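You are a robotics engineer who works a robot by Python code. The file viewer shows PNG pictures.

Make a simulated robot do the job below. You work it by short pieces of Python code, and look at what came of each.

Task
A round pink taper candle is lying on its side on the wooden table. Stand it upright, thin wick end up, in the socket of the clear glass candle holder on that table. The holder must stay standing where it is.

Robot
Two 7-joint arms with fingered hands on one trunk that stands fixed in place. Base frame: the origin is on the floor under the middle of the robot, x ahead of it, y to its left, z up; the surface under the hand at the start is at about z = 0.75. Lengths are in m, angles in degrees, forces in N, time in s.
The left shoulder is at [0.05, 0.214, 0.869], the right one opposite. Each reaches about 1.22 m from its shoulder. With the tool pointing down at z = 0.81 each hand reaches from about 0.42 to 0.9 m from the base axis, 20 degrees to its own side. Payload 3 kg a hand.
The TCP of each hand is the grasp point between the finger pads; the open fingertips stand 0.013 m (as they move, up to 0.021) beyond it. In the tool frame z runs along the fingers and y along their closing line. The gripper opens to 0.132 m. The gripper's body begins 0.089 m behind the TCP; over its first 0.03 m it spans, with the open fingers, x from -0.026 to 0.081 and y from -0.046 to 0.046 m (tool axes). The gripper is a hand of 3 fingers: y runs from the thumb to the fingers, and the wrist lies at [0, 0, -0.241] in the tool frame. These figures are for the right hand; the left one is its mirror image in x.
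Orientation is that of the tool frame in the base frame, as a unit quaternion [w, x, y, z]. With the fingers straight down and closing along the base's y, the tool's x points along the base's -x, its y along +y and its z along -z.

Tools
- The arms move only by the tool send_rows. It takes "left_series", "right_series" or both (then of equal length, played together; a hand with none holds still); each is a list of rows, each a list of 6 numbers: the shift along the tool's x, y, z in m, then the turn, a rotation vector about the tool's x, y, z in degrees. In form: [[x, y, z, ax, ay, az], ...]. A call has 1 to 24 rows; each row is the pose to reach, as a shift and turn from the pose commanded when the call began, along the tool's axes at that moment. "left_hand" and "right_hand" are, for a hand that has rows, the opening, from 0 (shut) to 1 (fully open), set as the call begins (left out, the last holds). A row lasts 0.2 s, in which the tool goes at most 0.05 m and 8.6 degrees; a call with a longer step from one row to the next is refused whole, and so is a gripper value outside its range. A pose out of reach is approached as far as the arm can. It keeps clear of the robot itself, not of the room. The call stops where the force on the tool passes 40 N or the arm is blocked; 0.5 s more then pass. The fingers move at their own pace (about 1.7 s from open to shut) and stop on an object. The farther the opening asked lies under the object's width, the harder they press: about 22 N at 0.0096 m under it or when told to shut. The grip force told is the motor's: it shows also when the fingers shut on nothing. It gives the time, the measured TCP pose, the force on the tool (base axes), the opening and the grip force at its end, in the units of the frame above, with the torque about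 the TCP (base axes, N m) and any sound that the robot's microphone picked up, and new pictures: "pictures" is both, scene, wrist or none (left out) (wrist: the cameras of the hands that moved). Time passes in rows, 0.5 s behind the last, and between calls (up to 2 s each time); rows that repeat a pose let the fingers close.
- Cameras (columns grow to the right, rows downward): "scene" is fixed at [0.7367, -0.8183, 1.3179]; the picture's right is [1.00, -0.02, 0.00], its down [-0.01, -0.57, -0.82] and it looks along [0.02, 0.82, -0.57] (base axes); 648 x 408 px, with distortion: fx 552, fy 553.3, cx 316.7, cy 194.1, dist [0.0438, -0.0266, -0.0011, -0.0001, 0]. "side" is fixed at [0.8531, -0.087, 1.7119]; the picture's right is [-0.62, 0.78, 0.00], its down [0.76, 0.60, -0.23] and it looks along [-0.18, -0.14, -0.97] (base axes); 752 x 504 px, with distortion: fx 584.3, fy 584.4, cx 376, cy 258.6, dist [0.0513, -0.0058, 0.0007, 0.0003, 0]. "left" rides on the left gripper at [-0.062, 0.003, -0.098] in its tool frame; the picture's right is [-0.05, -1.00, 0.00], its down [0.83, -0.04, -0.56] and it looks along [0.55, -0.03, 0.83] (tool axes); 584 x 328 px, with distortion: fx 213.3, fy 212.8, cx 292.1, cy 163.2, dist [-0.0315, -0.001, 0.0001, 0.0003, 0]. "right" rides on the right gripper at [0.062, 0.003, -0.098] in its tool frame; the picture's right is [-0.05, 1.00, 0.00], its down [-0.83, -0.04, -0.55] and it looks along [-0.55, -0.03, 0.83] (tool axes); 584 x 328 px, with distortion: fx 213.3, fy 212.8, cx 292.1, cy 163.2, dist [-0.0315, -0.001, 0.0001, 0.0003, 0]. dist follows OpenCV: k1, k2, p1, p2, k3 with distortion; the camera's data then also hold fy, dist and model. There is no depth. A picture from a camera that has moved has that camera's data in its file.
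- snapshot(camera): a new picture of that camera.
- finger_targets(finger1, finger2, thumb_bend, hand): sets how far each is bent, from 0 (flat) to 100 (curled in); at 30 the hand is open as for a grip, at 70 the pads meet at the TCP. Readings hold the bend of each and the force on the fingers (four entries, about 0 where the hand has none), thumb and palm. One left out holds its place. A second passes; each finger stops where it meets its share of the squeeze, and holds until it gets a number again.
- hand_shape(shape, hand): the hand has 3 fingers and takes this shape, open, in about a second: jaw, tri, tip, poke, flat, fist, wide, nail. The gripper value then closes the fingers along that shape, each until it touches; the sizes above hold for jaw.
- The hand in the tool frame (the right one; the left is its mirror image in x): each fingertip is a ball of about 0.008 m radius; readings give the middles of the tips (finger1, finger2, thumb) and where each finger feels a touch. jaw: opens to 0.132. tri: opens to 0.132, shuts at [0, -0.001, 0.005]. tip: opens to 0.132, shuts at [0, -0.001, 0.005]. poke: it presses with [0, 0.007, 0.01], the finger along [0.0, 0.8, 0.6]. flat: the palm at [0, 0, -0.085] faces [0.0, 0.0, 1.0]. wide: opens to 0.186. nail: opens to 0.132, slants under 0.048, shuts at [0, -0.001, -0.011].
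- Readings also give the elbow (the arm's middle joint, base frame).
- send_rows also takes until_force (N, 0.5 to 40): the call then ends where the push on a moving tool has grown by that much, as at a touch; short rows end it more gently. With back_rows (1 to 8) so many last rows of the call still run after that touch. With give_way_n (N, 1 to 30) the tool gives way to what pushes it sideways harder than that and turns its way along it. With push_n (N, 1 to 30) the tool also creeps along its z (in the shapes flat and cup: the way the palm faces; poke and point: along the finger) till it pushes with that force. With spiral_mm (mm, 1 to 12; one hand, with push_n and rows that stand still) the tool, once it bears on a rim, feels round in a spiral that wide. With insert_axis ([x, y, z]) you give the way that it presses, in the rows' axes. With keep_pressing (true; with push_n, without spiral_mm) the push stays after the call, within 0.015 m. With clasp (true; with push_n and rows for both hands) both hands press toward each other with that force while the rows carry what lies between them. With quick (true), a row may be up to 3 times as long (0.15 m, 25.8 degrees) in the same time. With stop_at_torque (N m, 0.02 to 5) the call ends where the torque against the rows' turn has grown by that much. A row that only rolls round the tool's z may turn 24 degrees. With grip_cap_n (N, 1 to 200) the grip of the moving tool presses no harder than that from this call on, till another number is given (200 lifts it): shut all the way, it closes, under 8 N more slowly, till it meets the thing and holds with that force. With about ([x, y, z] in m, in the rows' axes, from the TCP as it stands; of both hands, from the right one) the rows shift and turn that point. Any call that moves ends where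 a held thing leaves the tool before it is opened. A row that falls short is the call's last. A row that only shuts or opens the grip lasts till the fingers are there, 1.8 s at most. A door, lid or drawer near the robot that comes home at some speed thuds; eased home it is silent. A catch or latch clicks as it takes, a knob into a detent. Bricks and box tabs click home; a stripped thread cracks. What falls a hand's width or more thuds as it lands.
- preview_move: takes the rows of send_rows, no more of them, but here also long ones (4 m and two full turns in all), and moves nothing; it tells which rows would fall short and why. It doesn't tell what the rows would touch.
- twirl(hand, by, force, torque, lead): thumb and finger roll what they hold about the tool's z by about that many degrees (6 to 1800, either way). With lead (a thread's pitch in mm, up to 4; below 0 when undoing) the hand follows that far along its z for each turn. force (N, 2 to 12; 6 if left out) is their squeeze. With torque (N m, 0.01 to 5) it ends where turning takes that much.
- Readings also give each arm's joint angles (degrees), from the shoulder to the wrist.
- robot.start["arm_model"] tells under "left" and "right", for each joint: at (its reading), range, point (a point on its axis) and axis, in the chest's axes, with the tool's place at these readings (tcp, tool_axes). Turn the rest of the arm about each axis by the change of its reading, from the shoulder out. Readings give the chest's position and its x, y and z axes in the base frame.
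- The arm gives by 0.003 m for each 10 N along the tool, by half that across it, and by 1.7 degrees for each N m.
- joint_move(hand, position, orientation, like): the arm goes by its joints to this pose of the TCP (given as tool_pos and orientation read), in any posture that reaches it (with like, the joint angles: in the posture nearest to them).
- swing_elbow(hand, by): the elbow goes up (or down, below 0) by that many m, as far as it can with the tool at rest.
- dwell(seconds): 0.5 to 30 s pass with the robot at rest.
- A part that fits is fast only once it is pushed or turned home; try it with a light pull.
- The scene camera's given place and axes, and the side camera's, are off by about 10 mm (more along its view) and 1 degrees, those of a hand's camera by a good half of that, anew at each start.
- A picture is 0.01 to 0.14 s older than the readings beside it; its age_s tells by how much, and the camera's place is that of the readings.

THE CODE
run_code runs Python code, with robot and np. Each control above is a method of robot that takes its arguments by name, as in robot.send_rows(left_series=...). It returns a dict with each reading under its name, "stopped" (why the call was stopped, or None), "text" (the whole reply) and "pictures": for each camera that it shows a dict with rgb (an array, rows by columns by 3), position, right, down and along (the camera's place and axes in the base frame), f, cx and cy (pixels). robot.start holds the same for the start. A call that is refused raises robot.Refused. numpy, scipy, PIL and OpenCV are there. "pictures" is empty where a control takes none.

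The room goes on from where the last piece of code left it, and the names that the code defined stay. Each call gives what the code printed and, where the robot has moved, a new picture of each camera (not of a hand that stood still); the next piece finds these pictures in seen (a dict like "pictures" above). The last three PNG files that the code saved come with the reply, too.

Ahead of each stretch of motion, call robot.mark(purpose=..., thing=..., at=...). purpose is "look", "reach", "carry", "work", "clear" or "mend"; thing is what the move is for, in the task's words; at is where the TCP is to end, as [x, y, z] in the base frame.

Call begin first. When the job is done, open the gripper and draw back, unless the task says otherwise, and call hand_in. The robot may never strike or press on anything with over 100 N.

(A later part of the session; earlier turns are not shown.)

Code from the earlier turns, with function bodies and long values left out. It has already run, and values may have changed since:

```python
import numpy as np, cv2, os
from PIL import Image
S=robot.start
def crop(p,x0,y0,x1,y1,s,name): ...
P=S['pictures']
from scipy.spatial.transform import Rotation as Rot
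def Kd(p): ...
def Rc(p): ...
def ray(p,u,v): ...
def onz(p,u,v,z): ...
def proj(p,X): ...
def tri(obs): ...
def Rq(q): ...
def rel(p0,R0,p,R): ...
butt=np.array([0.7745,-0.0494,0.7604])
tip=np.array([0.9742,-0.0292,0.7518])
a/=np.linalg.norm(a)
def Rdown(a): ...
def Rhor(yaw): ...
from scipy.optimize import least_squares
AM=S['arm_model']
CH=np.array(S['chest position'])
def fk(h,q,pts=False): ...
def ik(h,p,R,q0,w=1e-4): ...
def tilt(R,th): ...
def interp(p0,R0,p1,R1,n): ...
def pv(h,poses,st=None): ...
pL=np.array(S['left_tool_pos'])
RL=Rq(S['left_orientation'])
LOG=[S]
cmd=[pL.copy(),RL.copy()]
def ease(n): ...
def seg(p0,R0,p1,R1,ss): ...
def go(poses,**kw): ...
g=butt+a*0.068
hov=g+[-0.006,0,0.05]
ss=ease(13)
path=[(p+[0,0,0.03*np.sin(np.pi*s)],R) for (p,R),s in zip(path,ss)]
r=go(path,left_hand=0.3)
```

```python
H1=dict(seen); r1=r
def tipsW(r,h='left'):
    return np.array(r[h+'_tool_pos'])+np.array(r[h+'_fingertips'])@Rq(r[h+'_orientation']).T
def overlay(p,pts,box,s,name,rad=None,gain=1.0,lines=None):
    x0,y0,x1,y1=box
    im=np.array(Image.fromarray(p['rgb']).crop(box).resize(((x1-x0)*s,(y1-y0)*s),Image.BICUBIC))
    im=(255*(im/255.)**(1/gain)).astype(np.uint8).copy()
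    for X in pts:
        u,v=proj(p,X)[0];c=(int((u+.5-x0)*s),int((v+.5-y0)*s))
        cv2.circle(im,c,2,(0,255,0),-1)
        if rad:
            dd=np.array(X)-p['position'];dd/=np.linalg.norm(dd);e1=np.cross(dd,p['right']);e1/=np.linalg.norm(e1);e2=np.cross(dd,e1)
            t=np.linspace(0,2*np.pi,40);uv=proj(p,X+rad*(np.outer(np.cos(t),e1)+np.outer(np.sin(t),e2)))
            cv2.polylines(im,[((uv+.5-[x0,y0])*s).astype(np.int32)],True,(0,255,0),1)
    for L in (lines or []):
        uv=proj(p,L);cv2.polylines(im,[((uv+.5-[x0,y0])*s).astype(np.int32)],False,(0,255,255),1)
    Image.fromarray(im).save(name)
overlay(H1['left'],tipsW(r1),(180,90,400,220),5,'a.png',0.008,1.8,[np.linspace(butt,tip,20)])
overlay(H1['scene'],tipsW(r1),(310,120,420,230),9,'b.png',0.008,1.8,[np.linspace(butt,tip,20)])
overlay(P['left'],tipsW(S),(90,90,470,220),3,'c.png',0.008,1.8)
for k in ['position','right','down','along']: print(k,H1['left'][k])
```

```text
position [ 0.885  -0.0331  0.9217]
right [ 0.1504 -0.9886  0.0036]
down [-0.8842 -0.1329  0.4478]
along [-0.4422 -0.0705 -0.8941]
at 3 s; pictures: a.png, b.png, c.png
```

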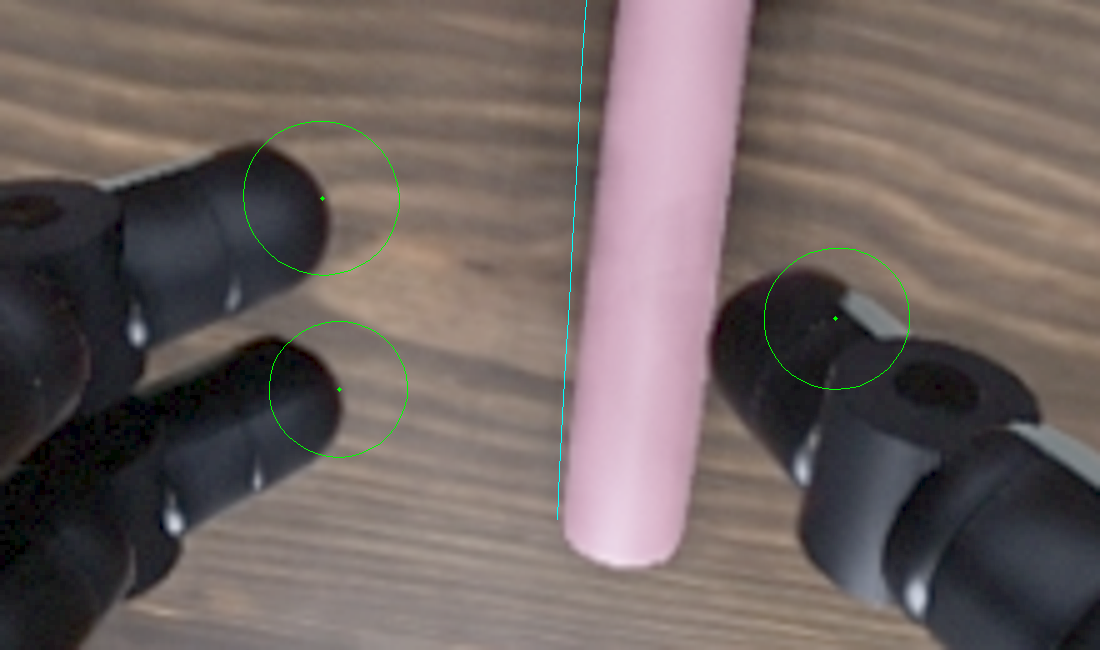

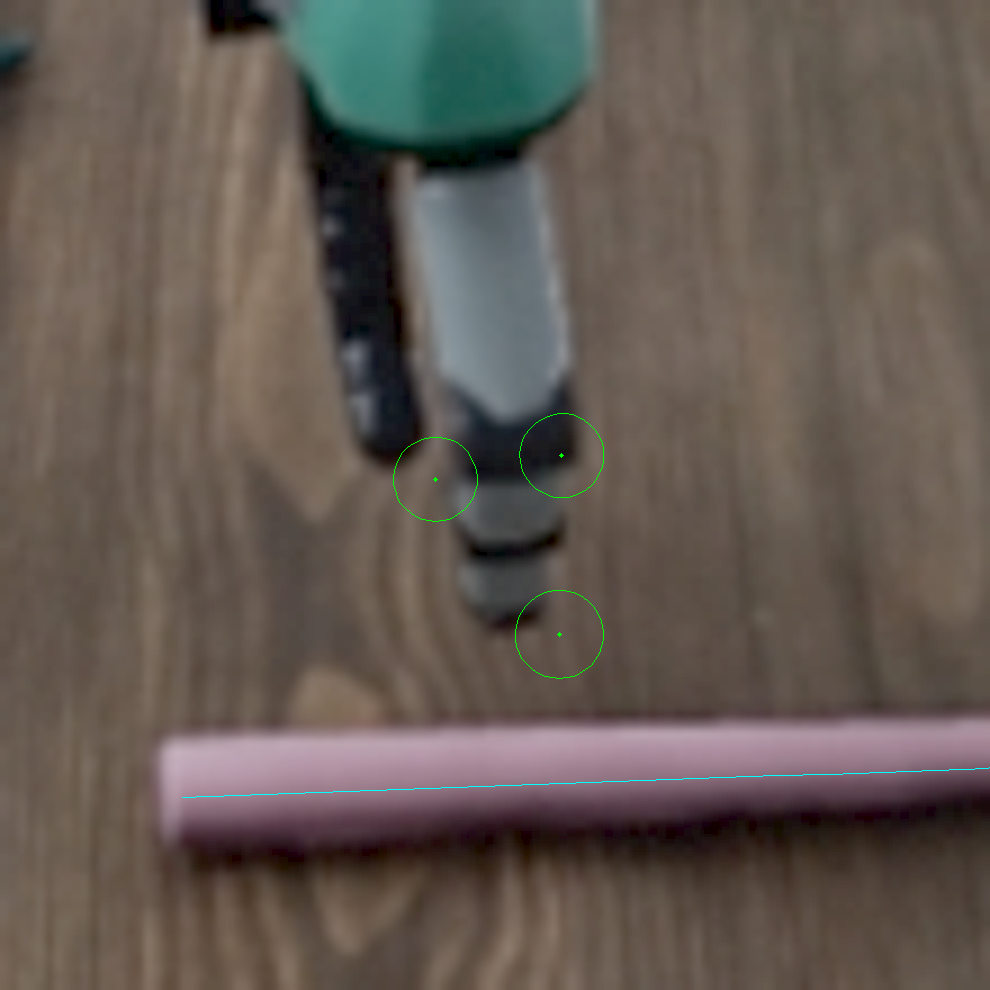

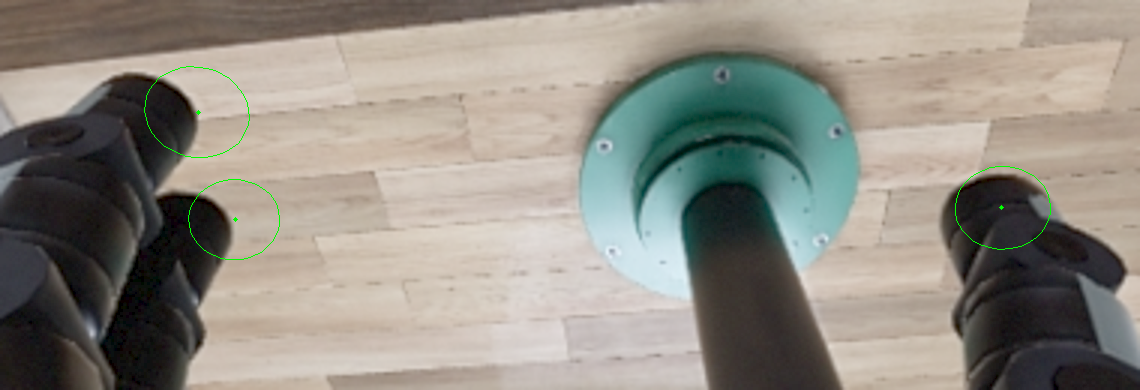

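```python
def rect(p,x0,x1,y0,y1,res=0.001,z=0.75):
    xs=np.arange(x0,x1,res);ys=np.arange(y0,y1,res)
    X,Y=np.meshgrid(xs,ys);W=np.c_[X.ravel(),Y.ravel(),np.full(X.size,z)]
    K,d=Kd(p);Xc=(W-p['position'])@Rc(p).T
    x=Xc[:,0]/Xc[:,2];y=Xc[:,1]/Xc[:,2];r2=x*x+y*y
    k=1+d[0]*r2+d[1]*r2*r2
    xd=x*k+2*d[2]*x*y+d[3]*(r2+2*x*x);yd=y*k+d[2]*(r2+2*y*y)+2*d[3]*x*y
    u=K[0,0]*xd+K[0,2];v=K[1,1]*yd+K[1,2]
    bad=(Xc[:,2]<0.02)|(r2>4);u[bad]=-10
    return cv2.remap(p['rgb'],u.reshape(X.shape).astype('f4'),v.reshape(X.shape).astype('f4'),cv2.INTER_CUBIC)
B=(0.5,1.15,-0.6,0.35)
ims=[rect(p,*B) for p in (P['scene'],P['side'],H1['left'],P['right'])]
out=np.hstack([(255*(i/255.)**(1/1.7)).astype(np.uint8)[::-1] for i in ims])
Image.fromarray(out[:,:1300]).save('a.png');Image.fromarray(out[:,1300:]).save('b.png')
```

```text
at 3 s; pictures: a.png, b.png
```

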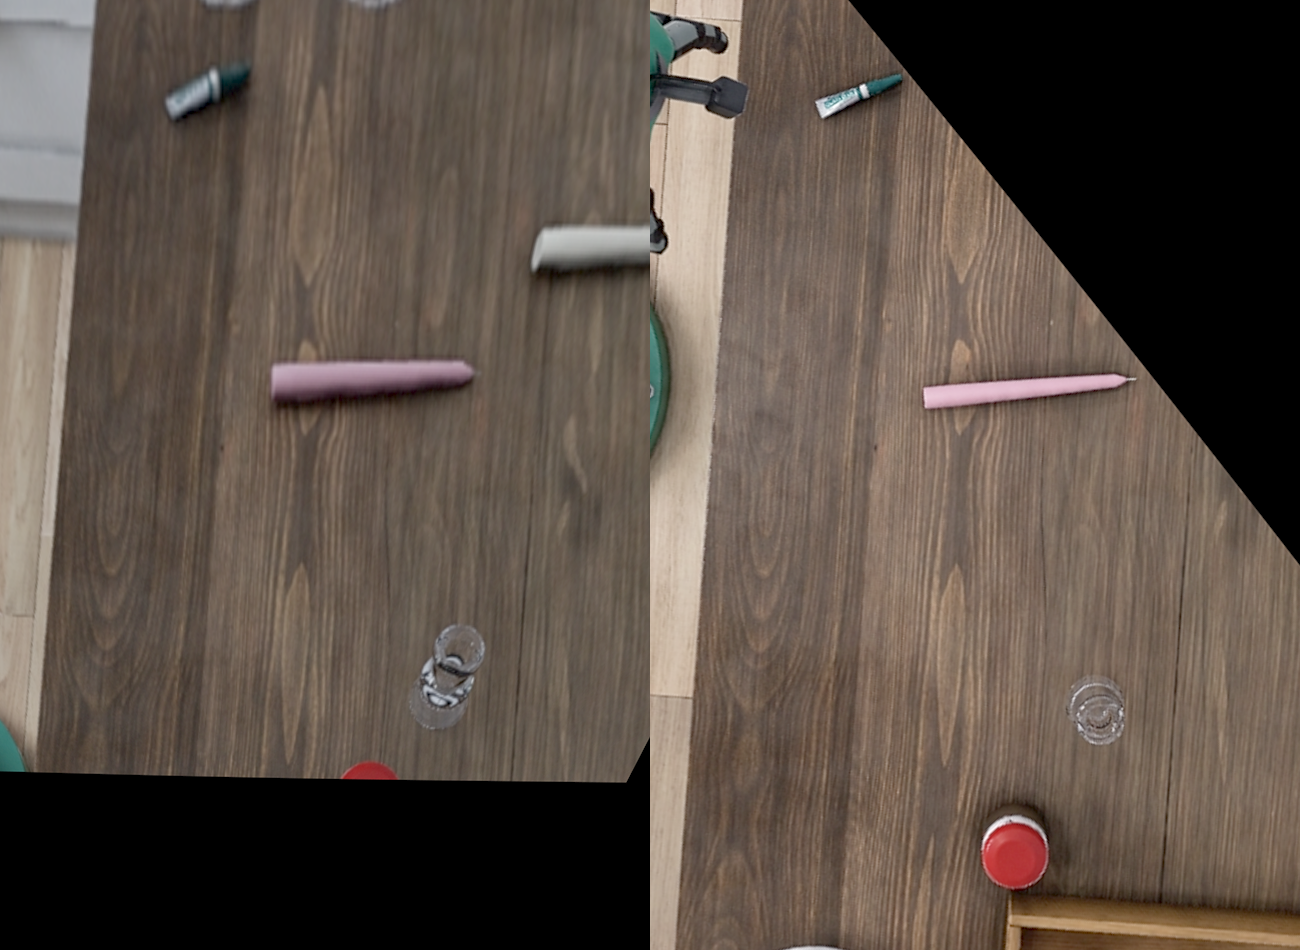

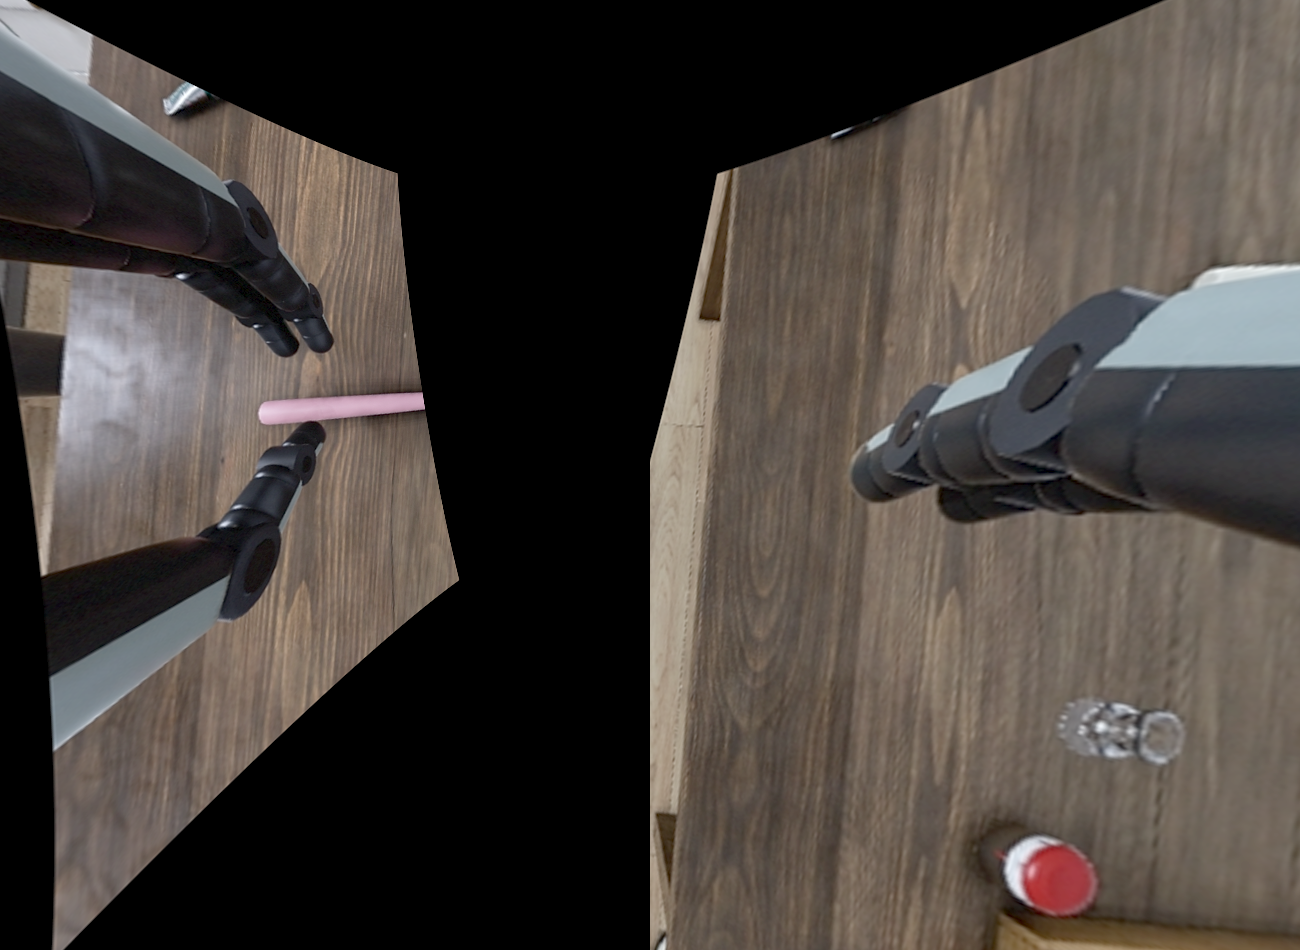

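```python
from scipy.ndimage import gaussian_filter as gf
CAMS=['scene','side','left','right']
def corr(p,c):  # c: 3 shift (camera axes), 3 turn (camera axes, rad)
    R=Rc(p);U,_,Vt=np.linalg.svd(R);R=U@Vt
    q=dict(p);q['position']=np.array(p['position'])+R.T@c[:3]
    R2=Rot.from_rotvec(c[3:]).as_matrix().T@R
    q['right'],q['down'],q['along']=R2;return q
def cp(x0,y0,s,u,v): return (x0+u/s-.5,y0+v/s-.5)
tL0=tipsW(S);tR0=tipsW(S,'right');tL1=tipsW(r1)
FO=[('left',H1['left'],tL1[0],cp(180,90,5,258,215),1.5),('left',H1['left'],tL1[1],cp(180,90,5,276,402),1.5),('left',H1['left'],tL1[2],cp(180,90,5,782,340),1.5),
('left',P['left'],tL0[0],cp(90,90,3,145,118),2),('left',P['left'],tL0[1],cp(90,90,3,188,232),2),('left',P['left'],tL0[2],cp(90,90,3,989,215),2),
('scene',H1['scene'],tL1[1],cp(310,120,9,388,428),.8),('scene',H1['scene'],tL1[2],cp(310,120,9,503,588),.8),
('scene',P['scene'],tR0[2],cp(20,0,6,230,930),1.5),('scene',P['scene'],tR0[0],cp(20,0,6,642,517),1.2),('scene',P['scene'],tR0[1],cp(20,0,6,760,527),1.2),
('side',P['side'],tL0[2],cp(580,270,6,112,212),1),('side',P['side'],tL0[0],cp(580,270,6,640,872),1.2),
('side',P['side'],tR0[1],cp(330,0,7,622,832),1),('side',P['side'],tR0[0],cp(330,0,7,731,757),1),('side',P['side'],tR0[2],cp(330,0,7,122,182),1.2)]
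for n,p,X,uv,s in FO: print(n,(np.array(uv)-proj(p,X)[0]).round(1))
def prep(im,sx,sy):
    g_=np.log(im.astype('f4').mean(2)+8);return (gf(g_,(sy,sx))-gf(g_,9)).astype('f4')
def woodmask(im):
    f=gf(im.astype('f4'),(2,2,0));r_,g_,b_=f[...,0],f[...,1],f[...,2]
    return (r_>b_*1.12)&(g_>b_*1.02)&(r_>28)&(r_<150)&(r_<g_*1.6)
def match(pa,pb,B,zt,srch,hw=30,sx=1.2,sy=2.5,step=35,thr=0.6):
    A=rect(pa,*B,z=zt);Bi=rect(pb,*B,z=zt);ma=woodmask(A);mb=woodmask(Bi);A=prep(A,sx,sy);Bi=prep(Bi,sx,sy);out=[]
    for j in range(hw+srch,A.shape[0]-hw-srch,step):
        for i in range(hw+srch,A.shape[1]-hw-srch,step):
            X=np.array([B[0]+i*.001,B[2]+j*.001,zt])
            if X[0]<0.565+0.055*(X[1]+0.3)+hw*.001: continue
            if ma[j-hw-3:j+hw+3,i-hw-3:i+hw+3].mean()<.995 or mb[j-hw-3:j+hw+3,i-hw-3:i+hw+3].mean()<.995: continue
            c=cv2.matchTemplate(Bi[j-hw-srch:j+hw+srch+1,i-hw-srch:i+hw+srch+1],A[j-hw:j+hw+1,i-hw:i+hw+1],cv2.TM_CCOEFF_NORMED)
            v,u=np.unravel_index(c.argmax(),c.shape)
            if c.max()<thr or min(u,v)<2 or max(u,v)>2*srch-2: continue
            gx=(c[v,u+1]-c[v,u-1])/2;gy=(c[v+1,u]-c[v-1,u])/2
            Hs=-np.array([[c[v,u+1]+c[v,u-1]-2*c[v,u],(c[v+1,u+1]+c[v-1,u-1]-c[v+1,u-1]-c[v-1,u+1])/4],[0,c[v+1,u]+c[v-1,u]-2*c[v,u]]]);Hs[1,0]=Hs[0,1]
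            w,V=np.linalg.eigh(Hs)
            if w.min()<=1e-4: continue
            dd=np.linalg.solve(Hs,[gx,gy])
            if np.abs(dd).max()>2: continue
            Y=X+np.r_[(np.array([u,v])-srch+dd)*.001,0]
            sig=np.sqrt((1-c.max())/w)*0.25+0.25
            out.append((proj(pa,X)[0],proj(pb,Y)[0],(V/sig).T*1000,c.max(),(Y-X)[:2]))
    return out
def onzs(p,uv,z):
    K,d=Kd(p);x=cv2.undistortPointsIter(np.array(uv,float).reshape(-1,1,2),K,d,None,None,(3,30,1e-9))[:,0]
    r_=np.c_[x,np.ones(len(x))]@Rc(p);return p['position']+r_*((z-p['position'][2])/r_[:,2])[:,None]
SIG={'scene':[.007,.007,.012,.012,.012,.012],'side':[.007,.007,.012,.012,.012,.012],'left':[.004,.004,.006,.007,.007,.007],'right':[.004,.004,.006,.007,.007,.007]}
ZT=[0.75,0.005]
def unpack(x): return {n:x[6*i:6*i+6] for i,n in enumerate(CAMS)},x[24]
def bundle(x0,M):
    def f(x):
        C,zt=unpack(x);res=[C[n]/SIG[n] for n in CAMS]+[[(zt-ZT[0])/ZT[1]]]
        for n,p,X,uv,s in FO: res.append((np.array(uv)-proj(corr(p,C[n]),X)[0])/s)
        for (na,pa,nb,pb),m in M:
            if not m: continue
            d_=(onzs(corr(pa,C[na]),[k[0] for k in m],zt)-onzs(corr(pb,C[nb]),[k[1] for k in m],zt))[:,:2]
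            e=np.einsum('nij,nj->ni',np.array([k[2] for k in m]),d_).ravel()
            res.append(np.sign(e)*np.sqrt(2*np.log1p(e*e/2)))
        return np.concatenate(res)
    s=least_squares(f,x0,x_scale=0.01);return s
PAIRS=[('side',P['side'],'scene',P['scene']),('side',P['side'],'left',H1['left']),('side',P['side'],'right',P['right']),('side',P['side'],'left',P['left'])]
x=np.r_[np.zeros(24),0.75]
x=bundle(x,[]).x
for srch in [22,10,6]:
    C,zt=unpack(x);M=[]
    for na,pa,nb,pb in PAIRS:
        m=match(corr(pa,C[na]),corr(pb,C[nb]),(0.52,1.15,-0.6,0.3),zt,srch,sx=1.2 if nb!='right' else 2.2);M.append(((na,pa,nb,pb),m))
        print(nb,len(m),np.median([k[4] for k in m],0) if m else None,np.std([k[4] for k in m],0) if m else None)
    s=bundle(x,M);x=s.x;print(s.cost,len(s.fun))
C,zt=unpack(x);print(C,zt)
for n,p,X,uv,s_ in FO: print(n,(np.array(uv)-proj(corr(p,C[n]),X)[0]).round(1))
```

```text
left [-12.9   3.2]
left [-12.6   2.6]
left [-10.8   4.2]
left [-17.9   1.7]
left [-15.8   4.1]
left [-4.2  2.4]
scene [-5.3 -5.7]
scene [-6.3 -5.2]
scene [ 3.6 -5.3]
scene [ 0.1 -6. ]
scene [-0.7 -4.9]
side [10.3  3.1]
side [16.   5.9]
side [6.2 5.5]
side [6.6 5.9]
side [2.4 5.3]
scene 147 [0.0047 0.0009] [0.0008 0.0038]
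left 19 [ 0.0021 -0.    ] [0.0004 0.0028]
right 160 [-0.001  -0.0051] [0.002  0.0018]
left 12 [ 0.0029 -0.0013] [0.0001 0.0007]
87.65495139307511 733
scene 141 [-0. -0.] [0.0001 0.0004]
left 16 [0.     0.0001] [0.0001 0.0009]
right 162 [0. 0.] [0.0002 0.0007]
left 12 [-0.0001 -0.    ] [0.0001 0.0006]
58.48525818113515 719
scene 144 [-0. -0.] [0.0001 0.0004]
left 19 [ 0.     -0.0001] [0.0002 0.001 ]
right 156 [0. 0.] [0.0002 0.0006]
left 12 [-0.  0.] [0.0002 0.0006]
58.36666831565556 719
{'scene': array([ 0.0014,  0.0078, -0.0203, -0.0017,  0.0056,  0.0066]), 'side': array([-0.0037, -0.0076,  0.0072,  0.0012, -0.009 ,  0.0161]), 'left': array([ 0.0054, -0.0024,  0.005 , -0.0028,  0.0034, -0.0019]), 'right': array([ 0.009 ,  0.0009, -0.0049, -0.002 , -0.0088, -0.0039])} 0.749842652809538
left [0.8 0.7]
left [-0.5 -1.2]
left [-2.4  0.7]
left [-0.5 -0.5]
left [-0.8  0.7]
left [ 0.9 -1.5]
scene [-0.3 -0.5]
scene [-1.   0.7]
scene [-1.5  1.4]
scene [-0.6 -2.4]
scene [-0.9 -1.2]
side [-1.9 -1.1]
side [-0.2  0.8]
side [-0.3  0.6]
side [0.2 1.4]
side [-1.9 -0. ]
at 3 s; pictures: none, as the robot has not moved
```

```python
def cc(n,p): return corr(p,C[n])
sc,sd,lf,rt=cc('scene',P['scene']),cc('side',P['side']),cc('left',H1['left']),cc('right',P['right'])
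print('rim',tri([(sc,*cp(420,290,8,428,260)),(sd,*cp(170,300,10,332,370)),(rt,*cp(285,190,12,396,507))]))
print('base',tri([(sc,*cp(420,290,8,380,512)),(sd,*cp(170,300,10,425,405))]))
b2,e=tri([(sc,*cp(320,180,8,68,224)),(sd,*cp(335,360,7,635,106))]);print('butt',b2,e)
t2,e=tri([(sc,*cp(320,180,8,975,189)),(sd,*cp(335,360,7,148,902))]);print('tip',t2,e)
def pinkedges(p,rows):
    im=p['rgb'].astype(float);out=[]
    for v in rows:
        s_=im[v,:,2]+im[v,:,0];m=(im[v,:,0]>im[v,:,1]+18)&(im[v,:,2]>im[v,:,1]+4)&(im[v,:,0]>90)
        i=np.where(m)[0]
        if len(i)>4: out.append((i[0]-.5,i[-1]+.5,v))
    return out
for u0,u1,v in pinkedges(lf,range(5,196,15)):
    o,ra=ray(lf,u0,v);_,rb=ray(lf,u1,v);X=onz(lf,(u0+u1)/2,v,0.7595)
    print(v,u0,u1,X,round(np.linalg.norm(X-o)*np.linalg.norm(ra-rb),4), 'off',round(float(np.cross(np.r_[(t2-b2)[:2],0]/0.2,X-b2)[2]),4))
print(np.degrees(np.arctan2(*(t2-b2)[[1,0]])))
```

```text
rim (array([ 0.9422, -0.373 ,  0.8077]), [0.0009, 0.0006, 0.0009])
base (array([ 0.943 , -0.3743,  0.75  ]), [0.0005, 0.0005])
butt [ 0.7776 -0.0668  0.7618] [0.0002, 0.0002]
tip [ 0.9781 -0.0504  0.7549] [0.0009, 0.0009]
5 314.5 339.5 [ 0.9176 -0.0559  0.7595] 0.0151 off -0.0005
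20 312.5 337.5 [ 0.9097 -0.0563  0.7595] 0.0154 off -0.0003
35 310.5 335.5 [ 0.9015 -0.0569  0.7595] 0.0158 off -0.0002
50 308.5 334.5 [ 0.8929 -0.0577  0.7595] 0.0169 off -0.0003
65 306.5 332.5 [ 0.8838 -0.0583  0.7595] 0.0173 off -0.0002
80 304.5 330.5 [ 0.8742 -0.0589  0.7595] 0.0178 off 0.0
95 302.5 328.5 [ 0.8641 -0.0596  0.7595] 0.0184 off 0.0002
110 301.5 327.5 [ 0.8535 -0.061   0.7595] 0.0189 off -0.0004
125 299.5 325.5 [ 0.8422 -0.0617  0.7595] 0.0195 off -0.0002
140 297.5 323.5 [ 0.8301 -0.0626  0.7595] 0.0202 off -0.0
155 295.5 321.5 [ 0.8172 -0.0634  0.7595] 0.0209 off 0.0002
170 294.5 319.5 [ 0.8034 -0.0648  0.7595] 0.0208 off -0.0001
185 292.5 317.5 [ 0.7885 -0.0658  0.7595] 0.0216 off 0.0001
4.68125604991372
at 3 s; pictures: none, as the robot has not moved
```

```python
butt=np.array([0.7776,-0.0668,0.761]);a=np.array([np.cos(np.radians(4.7)),np.sin(np.radians(4.7)),0])
HOLD=np.array([0.9425,-0.3735,0.8075])
for d,th in [(0.06,-5),(0.06,-6),(0.065,-6),(0.065,-7),(0.07,-7),(0.07,-8)]:
    g=butt+a*d;g[2]=0.764
    Rg=tilt(Rdown(a),th)
    hv=g+[-0.002,0,0.03]
    path=interp(cmd[0],cmd[1],hv,Rg,2)+interp(hv,Rg,g,Rg,2)
    up=g+[0,-0.01,0.07];Ru=tilt(Rg,-15)
    path+=interp(g,Rg,up,Ru,3)
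    pl=np.r_[HOLD[:2],0.772+d];Rp=tilt(Rhor(-33),th)
    path+=interp(up,Ru,pl+[0,0,0.06],Rp,10)+interp(pl+[0,0,0.06],Rp,pl,Rp,3)
    print(d,th,pv('left',path,r1))
```

```text
0.06 -5 every row is in reach
0.06 -6 every row is in reach
0.065 -6 every row is in reach
0.065 -7 every row is in reach
0.07 -7 every row is in reach
0.07 -8 every row is in reach
at 3 s; pictures: scene, side
```

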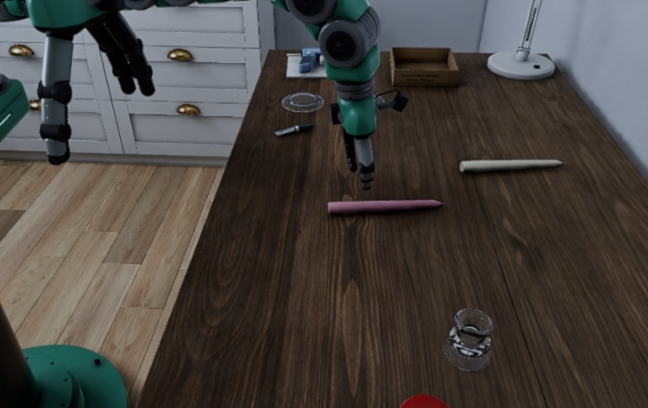

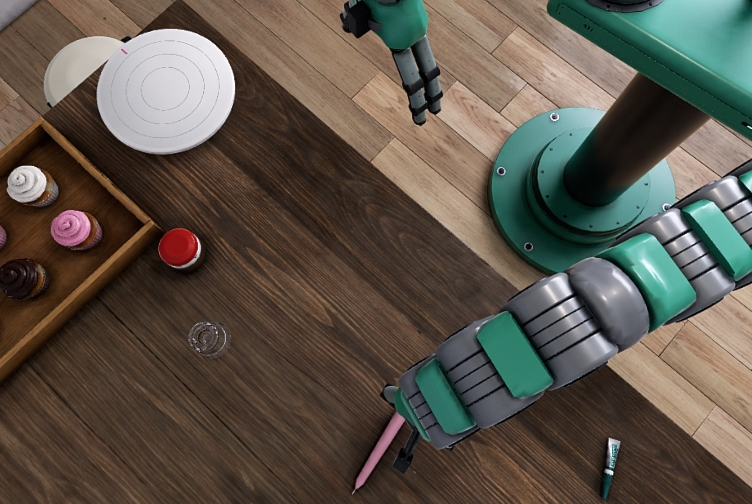

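```python
g=butt+a*0.065+[0,0.0008,0];g[2]=0.7645
Rg=tilt(Rdown(a),-6)
p0,R0=cmd[0].copy(),cmd[1].copy()
path=[]
for sl,sz in [(0.25,0.08),(0.65,0.2),(0.92,0.36),(1,0.52),(1,0.68),(1,0.8),(1,0.89),(1,0.95),(1,1)]:
    p=p0+(g-p0)*np.array([sl,sl,sz]);R=R0@Rot.from_rotvec(Rot.from_matrix(R0.T@Rg).as_rotvec()*sl).as_matrix();path.append((p,R))
print(g,pv('left',path,r1))
robot.mark(purpose='reach',thing='pink taper candle',at=[float(x) for x in g])
r=go(path,until_force=3)
```

```text
[ 0.8424 -0.0607  0.7645] every row is in reach
clock: 7.1
left_tool_pos: [0.8421, -0.0589, 0.7665]
left_orientation: [0.052, -0.04, 0.998, 0.002]
left_contact_force: [0.1, -0.1, 2.8]
left_moment: [0.01, 0.06, 0.0]
left_opening: 0.0398
left_finger_force: 0.0
left_shape: jaw
left_bend: [58.0, 58.0, 58.0]
left_finger forces: [0.0, 1.8, 0.1, 0.0, 0.0, 0.0]
left_fingertips: [[-0.0121, 0.028, 0.0047], [0.0126, 0.0271, 0.0047], [0.0001, -0.0295, 0.0048]]
left_touch: [-, [0.0158, 0.0269, 0.0148], -]
left_joint angles: [-20.0, 31.4, -0.1, -4.5, -2.7, 32.8, 114.4]
left_elbow: [0.5749, 0.0196, 1.0561]
left joints allow a turn about the tool's z of: [280.0, -60.0]
stopped in row 9 (left hand): the force on the tool changed by as much as was asked; the commanded pose now lies on the row's line, as far along as the tool got
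at 7 s; pictures: scene, left, side
```

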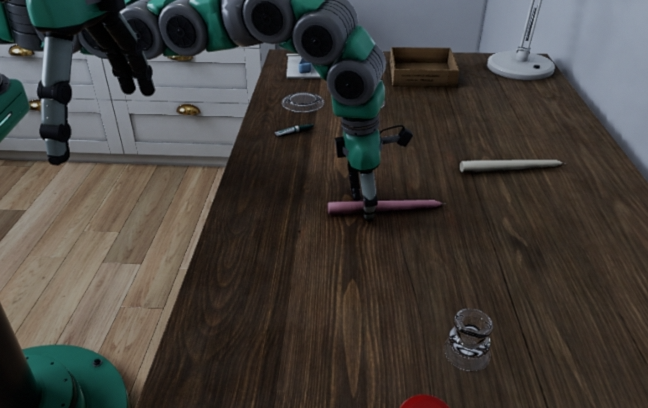

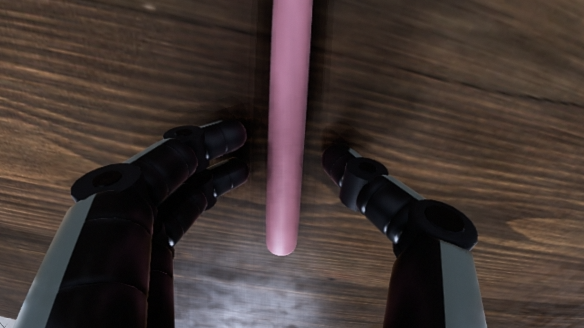

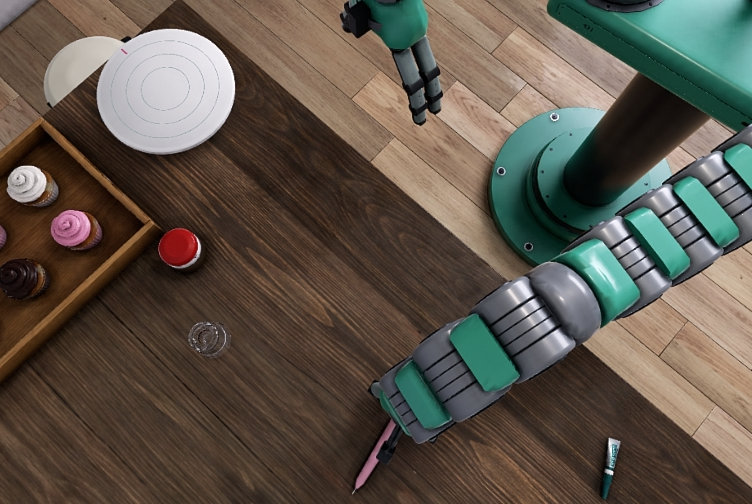

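```python
H2=dict(seen); r2=r
cmd[0]=np.array([g[0],g[1],0.7662]);cmd[1]=Rg
pg=cmd[0]+[0,-0.0005,0.0008]
robot.mark(purpose='reach',thing='pink taper candle',at=[float(x) for x in pg])
r=go([(pg,Rg)]*5,left_hand=0.0,grip_cap_n=16)
```

```text
clock: 9.4
left_tool_pos: [0.8429, -0.0608, 0.7658]
left_orientation: [0.053, -0.04, 0.998, 0.001]
left_contact_force: [0.0, -0.1, 0.7]
left_mean force: [0.17, -0.26, 0.18]
left_moment: [-0.01, 0.03, 0.02]
left_opening: 0.0149
left_finger_force: 15.7
left_shape: jaw
left_bend: [67.0, 66.0, 65.0]
left_finger forces: [6.5, 7.2, 0.0, 0.0, 13.9, 0.1]
left_fingertips: [[-0.0117, 0.0132, 0.005], [0.0121, 0.0141, 0.0047], [0.0001, -0.0164, 0.004]]
left_touch: [[-0.0106, 0.0078, 0.0057], [0.0122, 0.0092, 0.0066], [-0.0005, -0.0098, 0.0054]]
left_joint angles: [-20.1, 31.4, -0.1, -4.6, -2.6, 32.9, 114.4]
left_elbow: [0.5762, 0.02, 1.0568]
left joints allow a turn about the tool's z of: [280.0, -50.0]
at 9 s; pictures: scene, left, side
```

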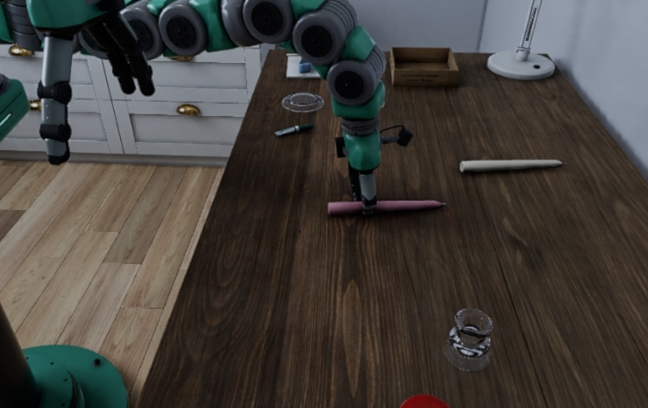

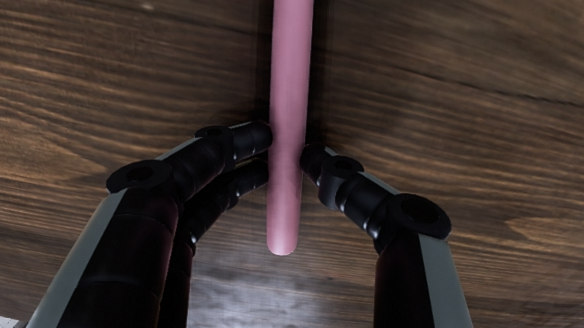

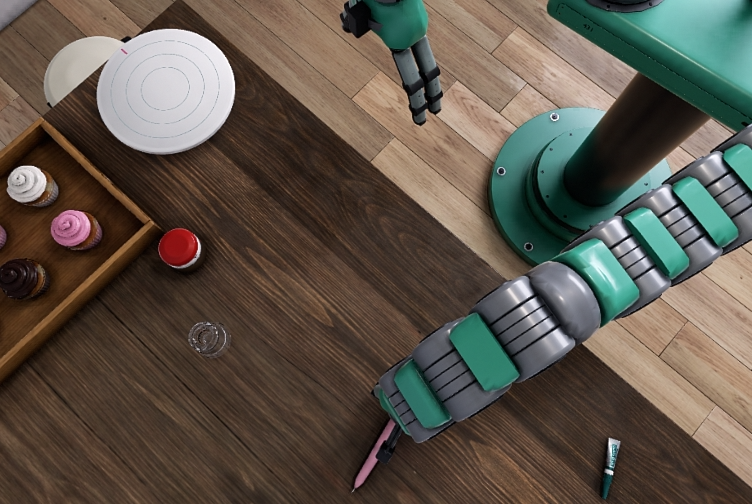

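```python
H3=dict(seen); r3=r
pm,Rm=np.array(r['left_tool_pos']),Rq(r['left_orientation'])
axw=a+[0,0,-0.021];axw/=np.linalg.norm(axw)
bt=Rm.T@(butt-pm);at=Rm.T@axw;print(bt,at)
def upright(at,yaw):
    R=Rhor(yaw);v=R@at;ax=np.cross(v,[0,0,1.]);ang=np.arcsin(np.linalg.norm(ax))
    return Rot.from_rotvec(ax/np.linalg.norm(ax)*ang).as_matrix()@R
Rp=upright(at,-33.5)
pp=HOLD+[0,0,0.03]-Rp@bt;print(pp,Rp)
p0,R0=cmd[0].copy(),cmd[1].copy();rv=Rot.from_matrix(R0.T@Rp).as_rotvec()
def sm(t): t=np.clip(t,0,1);return 0.5-0.5*np.cos(np.pi*t)
path=[]
for t in np.linspace(0,1,25)[1:]:
    sxy=sm((t-0.08)/0.92);sr=sm((t-0.02)/0.93);sz=sm(t/0.55)
    p=p0+(pp-p0)*np.array([sxy,sxy,sz])+[0,0,0.02*np.sin(np.pi*sxy)]
    path.append((p,R0@Rot.from_rotvec(rv*sr).as_matrix()))
print(np.array([(p+R@bt)[2] for p,R in path]).round(3))
res=pv('left',path,r3);print(res)
if res.startswith('every'):
    robot.mark(purpose='carry',thing='pink taper candle',at=[float(x) for x in pp])
    r=go(path)
```

```text
[ 0.0657 -0.0008 -0.0022] [-0.9919  0.0021  0.1267]
[ 0.9377 -0.3696  0.903 ] [[ 0.1068  0.5518  0.8271]
 [-0.0682  0.834  -0.5476]
 [-0.9919  0.0021  0.1267]]
[0.764 0.769 0.776 0.786 0.798 0.811 0.825 0.838 0.85  0.859 0.866 0.868
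 0.867 0.863 0.859 0.855 0.851 0.848 0.845 0.842 0.84  0.839 0.838 0.838]
left hand would fall short: row 18, 19, 20, 21, 22, 23, 24 (row 18: joint 2, 7 at its end (1 is at the shoulder); short by 0.006 m and 2.0 degrees; another posture of the arm reaches the last pose)
at 9 s; pictures: scene, side
```

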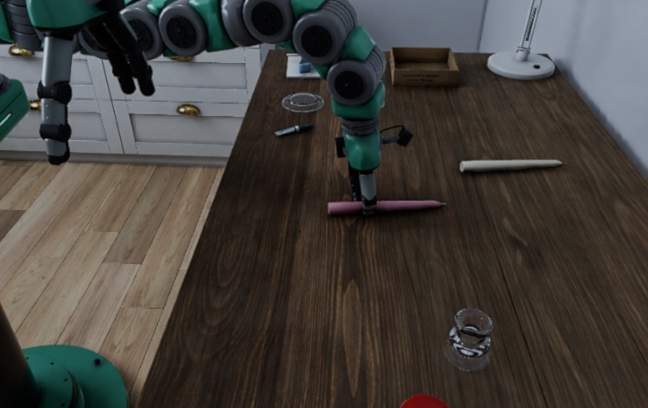

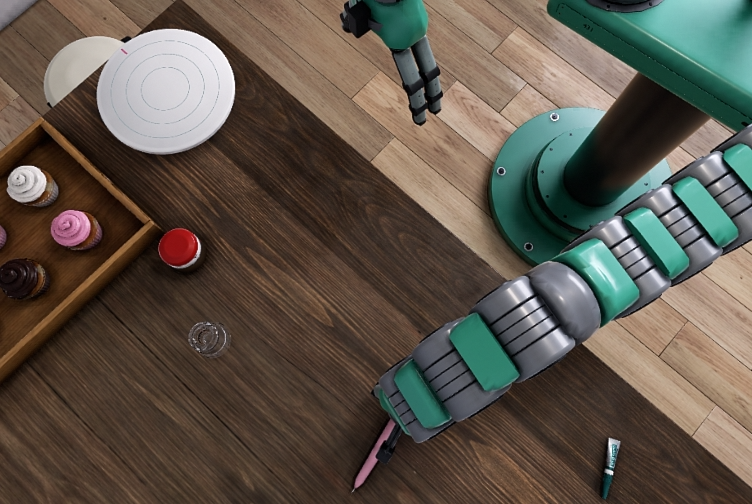

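```python
def Rx(t): return Rot.from_euler('x',t,degrees=True).as_matrix()
def Ry(t): return Rot.from_euler('y',t,degrees=True).as_matrix()
def Rz(t): return Rot.from_euler('z',t,degrees=True).as_matrix()
def chain(L,q,sh=(0.05,0.214)):
    # L: z0, l2, g23, l3, g34, l4, g45, g56, l6, tail
    z0,l2,g23,l3,g34,l4,g45,g56,l6,tail=L
    R=Rz(q[0]);p=np.array([sh[0],sh[1],z0]);G=[[],[],[],[],[]];ez=np.array([0,0,1.])
    for k in range(3): G[0].append(p);R=R@Ry(q[1]);p=p+R@ez*(l2 if k<2 else g23)
    for k in range(2): G[1].append(p);R=R@Rx(-q[2]);p=p+R@ez*(l3 if k<1 else g34)
    for k in range(4): G[2].append(p);R=R@Ry(q[3]);p=p+R@ez*(l4 if k<3 else g45)
    G[3].append(p);R=R@Rz(-q[4]);p=p+R@ez*g56
    for k in range(3): G[4].append(p);R=R@Ry(q[5]);p=p+R@ez*(l6 if k<2 else tail)
    R=R@Rz(-q[6]+90)
    return p,R,G
data=[(np.array(k['left_joint angles']),np.array(k['left_tool_pos']),Rq(k['left_orientation']),np.array(k['left_elbow'])) for k in (S,r1,r3)]
L0=np.array([1.02,.08,.08,.08,.08,.08,.06,.06,.07,.17])
for q,p,R,e in data:
    pp_,RR,G=chain(L0,q);print(np.degrees(Rot.from_matrix(R.T@RR).as_rotvec()).round(1),pp_-p)
def f(L):
    out=[]
    for q,p,R,e in data:
        pp_,RR,G=chain(L,q);out+=list(pp_-p)
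    pp_,RR,G=chain(L,AM['left']['at']);pts=np.array(AM['left']['point'])+CH
    for gi,ji in [(0,1),(1,2),(2,3),(3,4),(4,5)]: out+=list(np.mean(G[gi],0)-pts[ji])
    return np.r_[out,(L-L0)*0.01]
s=least_squares(f,L0);LF=s.x;print(LF,np.abs(s.fun).max())
for q,p,R,e in data: print(e,np.array(chain(LF,q)[2][2]).round(3).tolist())
```

```text
[ 0.1 -0.2 -0.1] [-0.009   0.0006  0.176 ]
[ 0.2 -0.3 -0.1] [-0.0077  0.0023  0.1517]
[-0.1  0.  -0. ] [-0.007  -0.002   0.1455]
[ 1.0233  0.0403  0.1045  0.1049 -0.0433  0.1274 -0.0087  0.0217  0.1359
  0.1857] 0.08525989652648025
[0.3894 0.1438 1.3896] [[0.149, 0.204, 1.247], [0.239, 0.181, 1.334], [0.352, 0.157, 1.388], [0.477, 0.137, 1.403]]
[0.5689 0.0459 1.1215] [[0.265, 0.181, 1.102], [0.381, 0.131, 1.118], [0.497, 0.081, 1.136], [0.612, 0.032, 1.156]]
[0.5762 0.02   1.0568] [[0.259, 0.138, 1.064], [0.378, 0.093, 1.065], [0.497, 0.049, 1.076], [0.615, 0.006, 1.097]]
at 9 s; pictures: none, as the robot has not moved
```

```python
def f(L):
    out=[]
    for q,p,R,e in data:
        pp_,RR,G=chain(L,q);out+=list(pp_-p)+list(G[2][-1]-e)
    pp_,RR,G=chain(L,AM['left']['at']);pts=np.array(AM['left']['point'])+CH
    for gi,ji in [(0,1),(1,2),(2,3),(4,5)]: out+=list(G[gi][-1]-pts[ji])
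    return np.r_[out,(L-L0)*0.003]
s=least_squares(f,L0);LF=s.x;print(LF,np.abs(s.fun).max())
rg=np.array(AM['left']['range'])
def ik2(p,R,q0,w=2e-5):
    def f(q):
        pp_,RR,_=chain(LF,q);return np.r_[pp_-p,0.3*Rot.from_matrix(R.T@RR).as_rotvec(),w*(q-q0)*[1,3,2,4,1,3,1]]
    s=least_squares(f,np.clip(q0,rg[:,0]+.01,rg[:,1]-.01),bounds=(rg[:,0],rg[:,1]))
    return s.x,np.linalg.norm(s.fun[:6])
q=np.array(r3['left_joint angles'])
for p,R in path:
    q,e=ik2(p,R,q);print(q.round(1),round(e,4))
for z in [0.903,0.84]:
  for q0 in ([-33,30,0,5,0,-8,90],[-33,36,0,-5,0,0,90]):
    q,e=ik2(np.r_[pp[:2],z],Rp,np.array(q0,float));print(z,q.round(1),round(e,4),np.vstack(chain(LF,q)[2][2:]).round(3).tolist())
```

```text
[0.952  0.0769 0.0564 0.0953 0.0739 0.0762 0.0707 0.0707 0.075  0.2436] 0.002444171848668235
[-20.1  31.1  -0.1  -4.3  -2.6  32.7 114.4] 0.0
[-20.2  29.4  -0.   -1.5  -2.6  30.4 114.4] 0.0
[-20.3  27.7  -0.1   1.   -2.7  28.2 114.3] 0.0
[-20.4  26.1  -0.2   3.3  -2.9  25.8 114.2] 0.0
[-20.5  24.6  -0.5   5.4  -3.2  23.4 114.1] 0.0
[-20.7  23.2  -0.8   7.3  -3.5  20.8 114.1] 0.0
[-20.9  21.9  -1.3   9.2  -3.8  18.  114.2] 0.0
[-21.2  20.7  -1.9  10.9  -4.4  15.1 114.6] 0.0
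[-21.3  19.8  -2.6  12.4  -5.3  12.  115.3] 0.0
[-21.2  19.2  -3.6  13.8  -6.9   8.8 117.1] 0.0
[-20.   18.8  -5.6  14.8 -10.1   5.6 121.4] 0.0
[-13.6  18.9 -11.6  15.1 -15.9   2.7 132.7] 0.0
[  4.8  19.5 -25.6  12.2 -29.    2.5 157.6] 0.0
[ 20.3  23.  -34.5   6.6 -48.    5.5 172. ] 0.0
[ 23.4  28.3 -36.    3.1 -65.1   7.3 172. ] 0.0033
[ 23.   33.1 -36.    0.7 -82.1   7.6 172. ] 0.0016
[ 20.   36.7 -34.6  -1.3 -95.2   6.8 172. ] 0.0
[ 14.   37.  -31.   -2.2 -97.    5.6 172. ] 0.0139
[  7.9  37.  -27.2  -2.9 -97.1   4.4 172. ] 0.0266
[  1.8  37.  -23.4  -3.5 -96.4   3.4 172. ] 0.0363
[ -4.1  37.  -19.6  -4.1 -95.2   2.5 172. ] 0.043
[ -9.2  37.  -16.3  -4.5 -93.6   1.9 172. ] 0.0465
[-12.6  37.  -14.   -4.8 -92.2   1.6 172. ] 0.0468
[-13.9  37.  -13.2  -4.8 -91.7   1.5 172. ] 0.0465
0.903 [-33.   31.4  -0.2   6.4  -0.3 -12.3  90.1] 0.0 [[0.329, 0.032, 1.037], [0.392, -0.009, 1.023], [0.453, -0.049, 1.001], [0.511, -0.088, 0.971], [0.563, -0.122, 0.936], [0.614, -0.156, 0.901], [0.674, -0.195, 0.879], [0.736, -0.236, 0.872]]
0.903 [ -8.9  37.  -16.4  -1.7  14.1  -6.7  64.7] 0.0 [[0.352, 0.099, 0.96], [0.406, 0.049, 0.939], [0.46, -0.001, 0.92], [0.515, -0.051, 0.904], [0.566, -0.098, 0.89], [0.618, -0.144, 0.877], [0.676, -0.192, 0.871], [0.736, -0.236, 0.872]]
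0.84 [-33.1  35.2  -0.1   2.8  -0.4 -11.3  90.2] 0.0 [[0.33, 0.031, 0.98], [0.39, -0.008, 0.956], [0.449, -0.047, 0.929], [0.508, -0.086, 0.898], [0.561, -0.12, 0.866], [0.613, -0.155, 0.834], [0.674, -0.195, 0.814], [0.736, -0.236, 0.809]]
0.84 [-20.8  37.   -8.2   0.1   3.9  -9.4  80.3] 0.0 [[0.344, 0.066, 0.955], [0.4, 0.022, 0.929], [0.456, -0.023, 0.903], [0.512, -0.067, 0.876], [0.564, -0.108, 0.851], [0.616, -0.149, 0.826], [0.675, -0.193, 0.812], [0.736, -0.236, 0.809]]
at 9 s; pictures: none, as the robot has not moved
```

```python
q=np.array(r3['left_joint angles']);_,_,G=chain(LF,q)
sc3=cc('scene',H3['scene'])
overlay(sc3,list(G[4])+list(G[3]),(220,0,440,200),5,'a.png',0.045,1.6)
def circ(c,r_,n=50):
    t=np.linspace(0,2*np.pi,n);return np.array(c)+r_*np.c_[np.cos(t),np.sin(t),0*t]
snaps=[robot.snapshot(camera='scene')['pictures']['scene']['rgb'] for i in range(4)]
avg=dict(sc3);avg['rgb']=np.mean(snaps+[P['scene']['rgb'],H1['scene']['rgb'],H2['scene']['rgb'],H3['scene']['rgb']],0).astype(np.uint8)
overlay(avg,[],(435,298,505,378),12,'b.png',None,1.8)
overlay(avg,[HOLD],(435,298,505,378),12,'c.png',None,1.8,[circ(HOLD,.022),circ(HOLD,.015),circ(HOLD-[0,0,.03],.012),circ(np.r_[HOLD[:2],.75],.028)])
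```

```text
at 9 s; pictures: a.png, b.png, c.png
```

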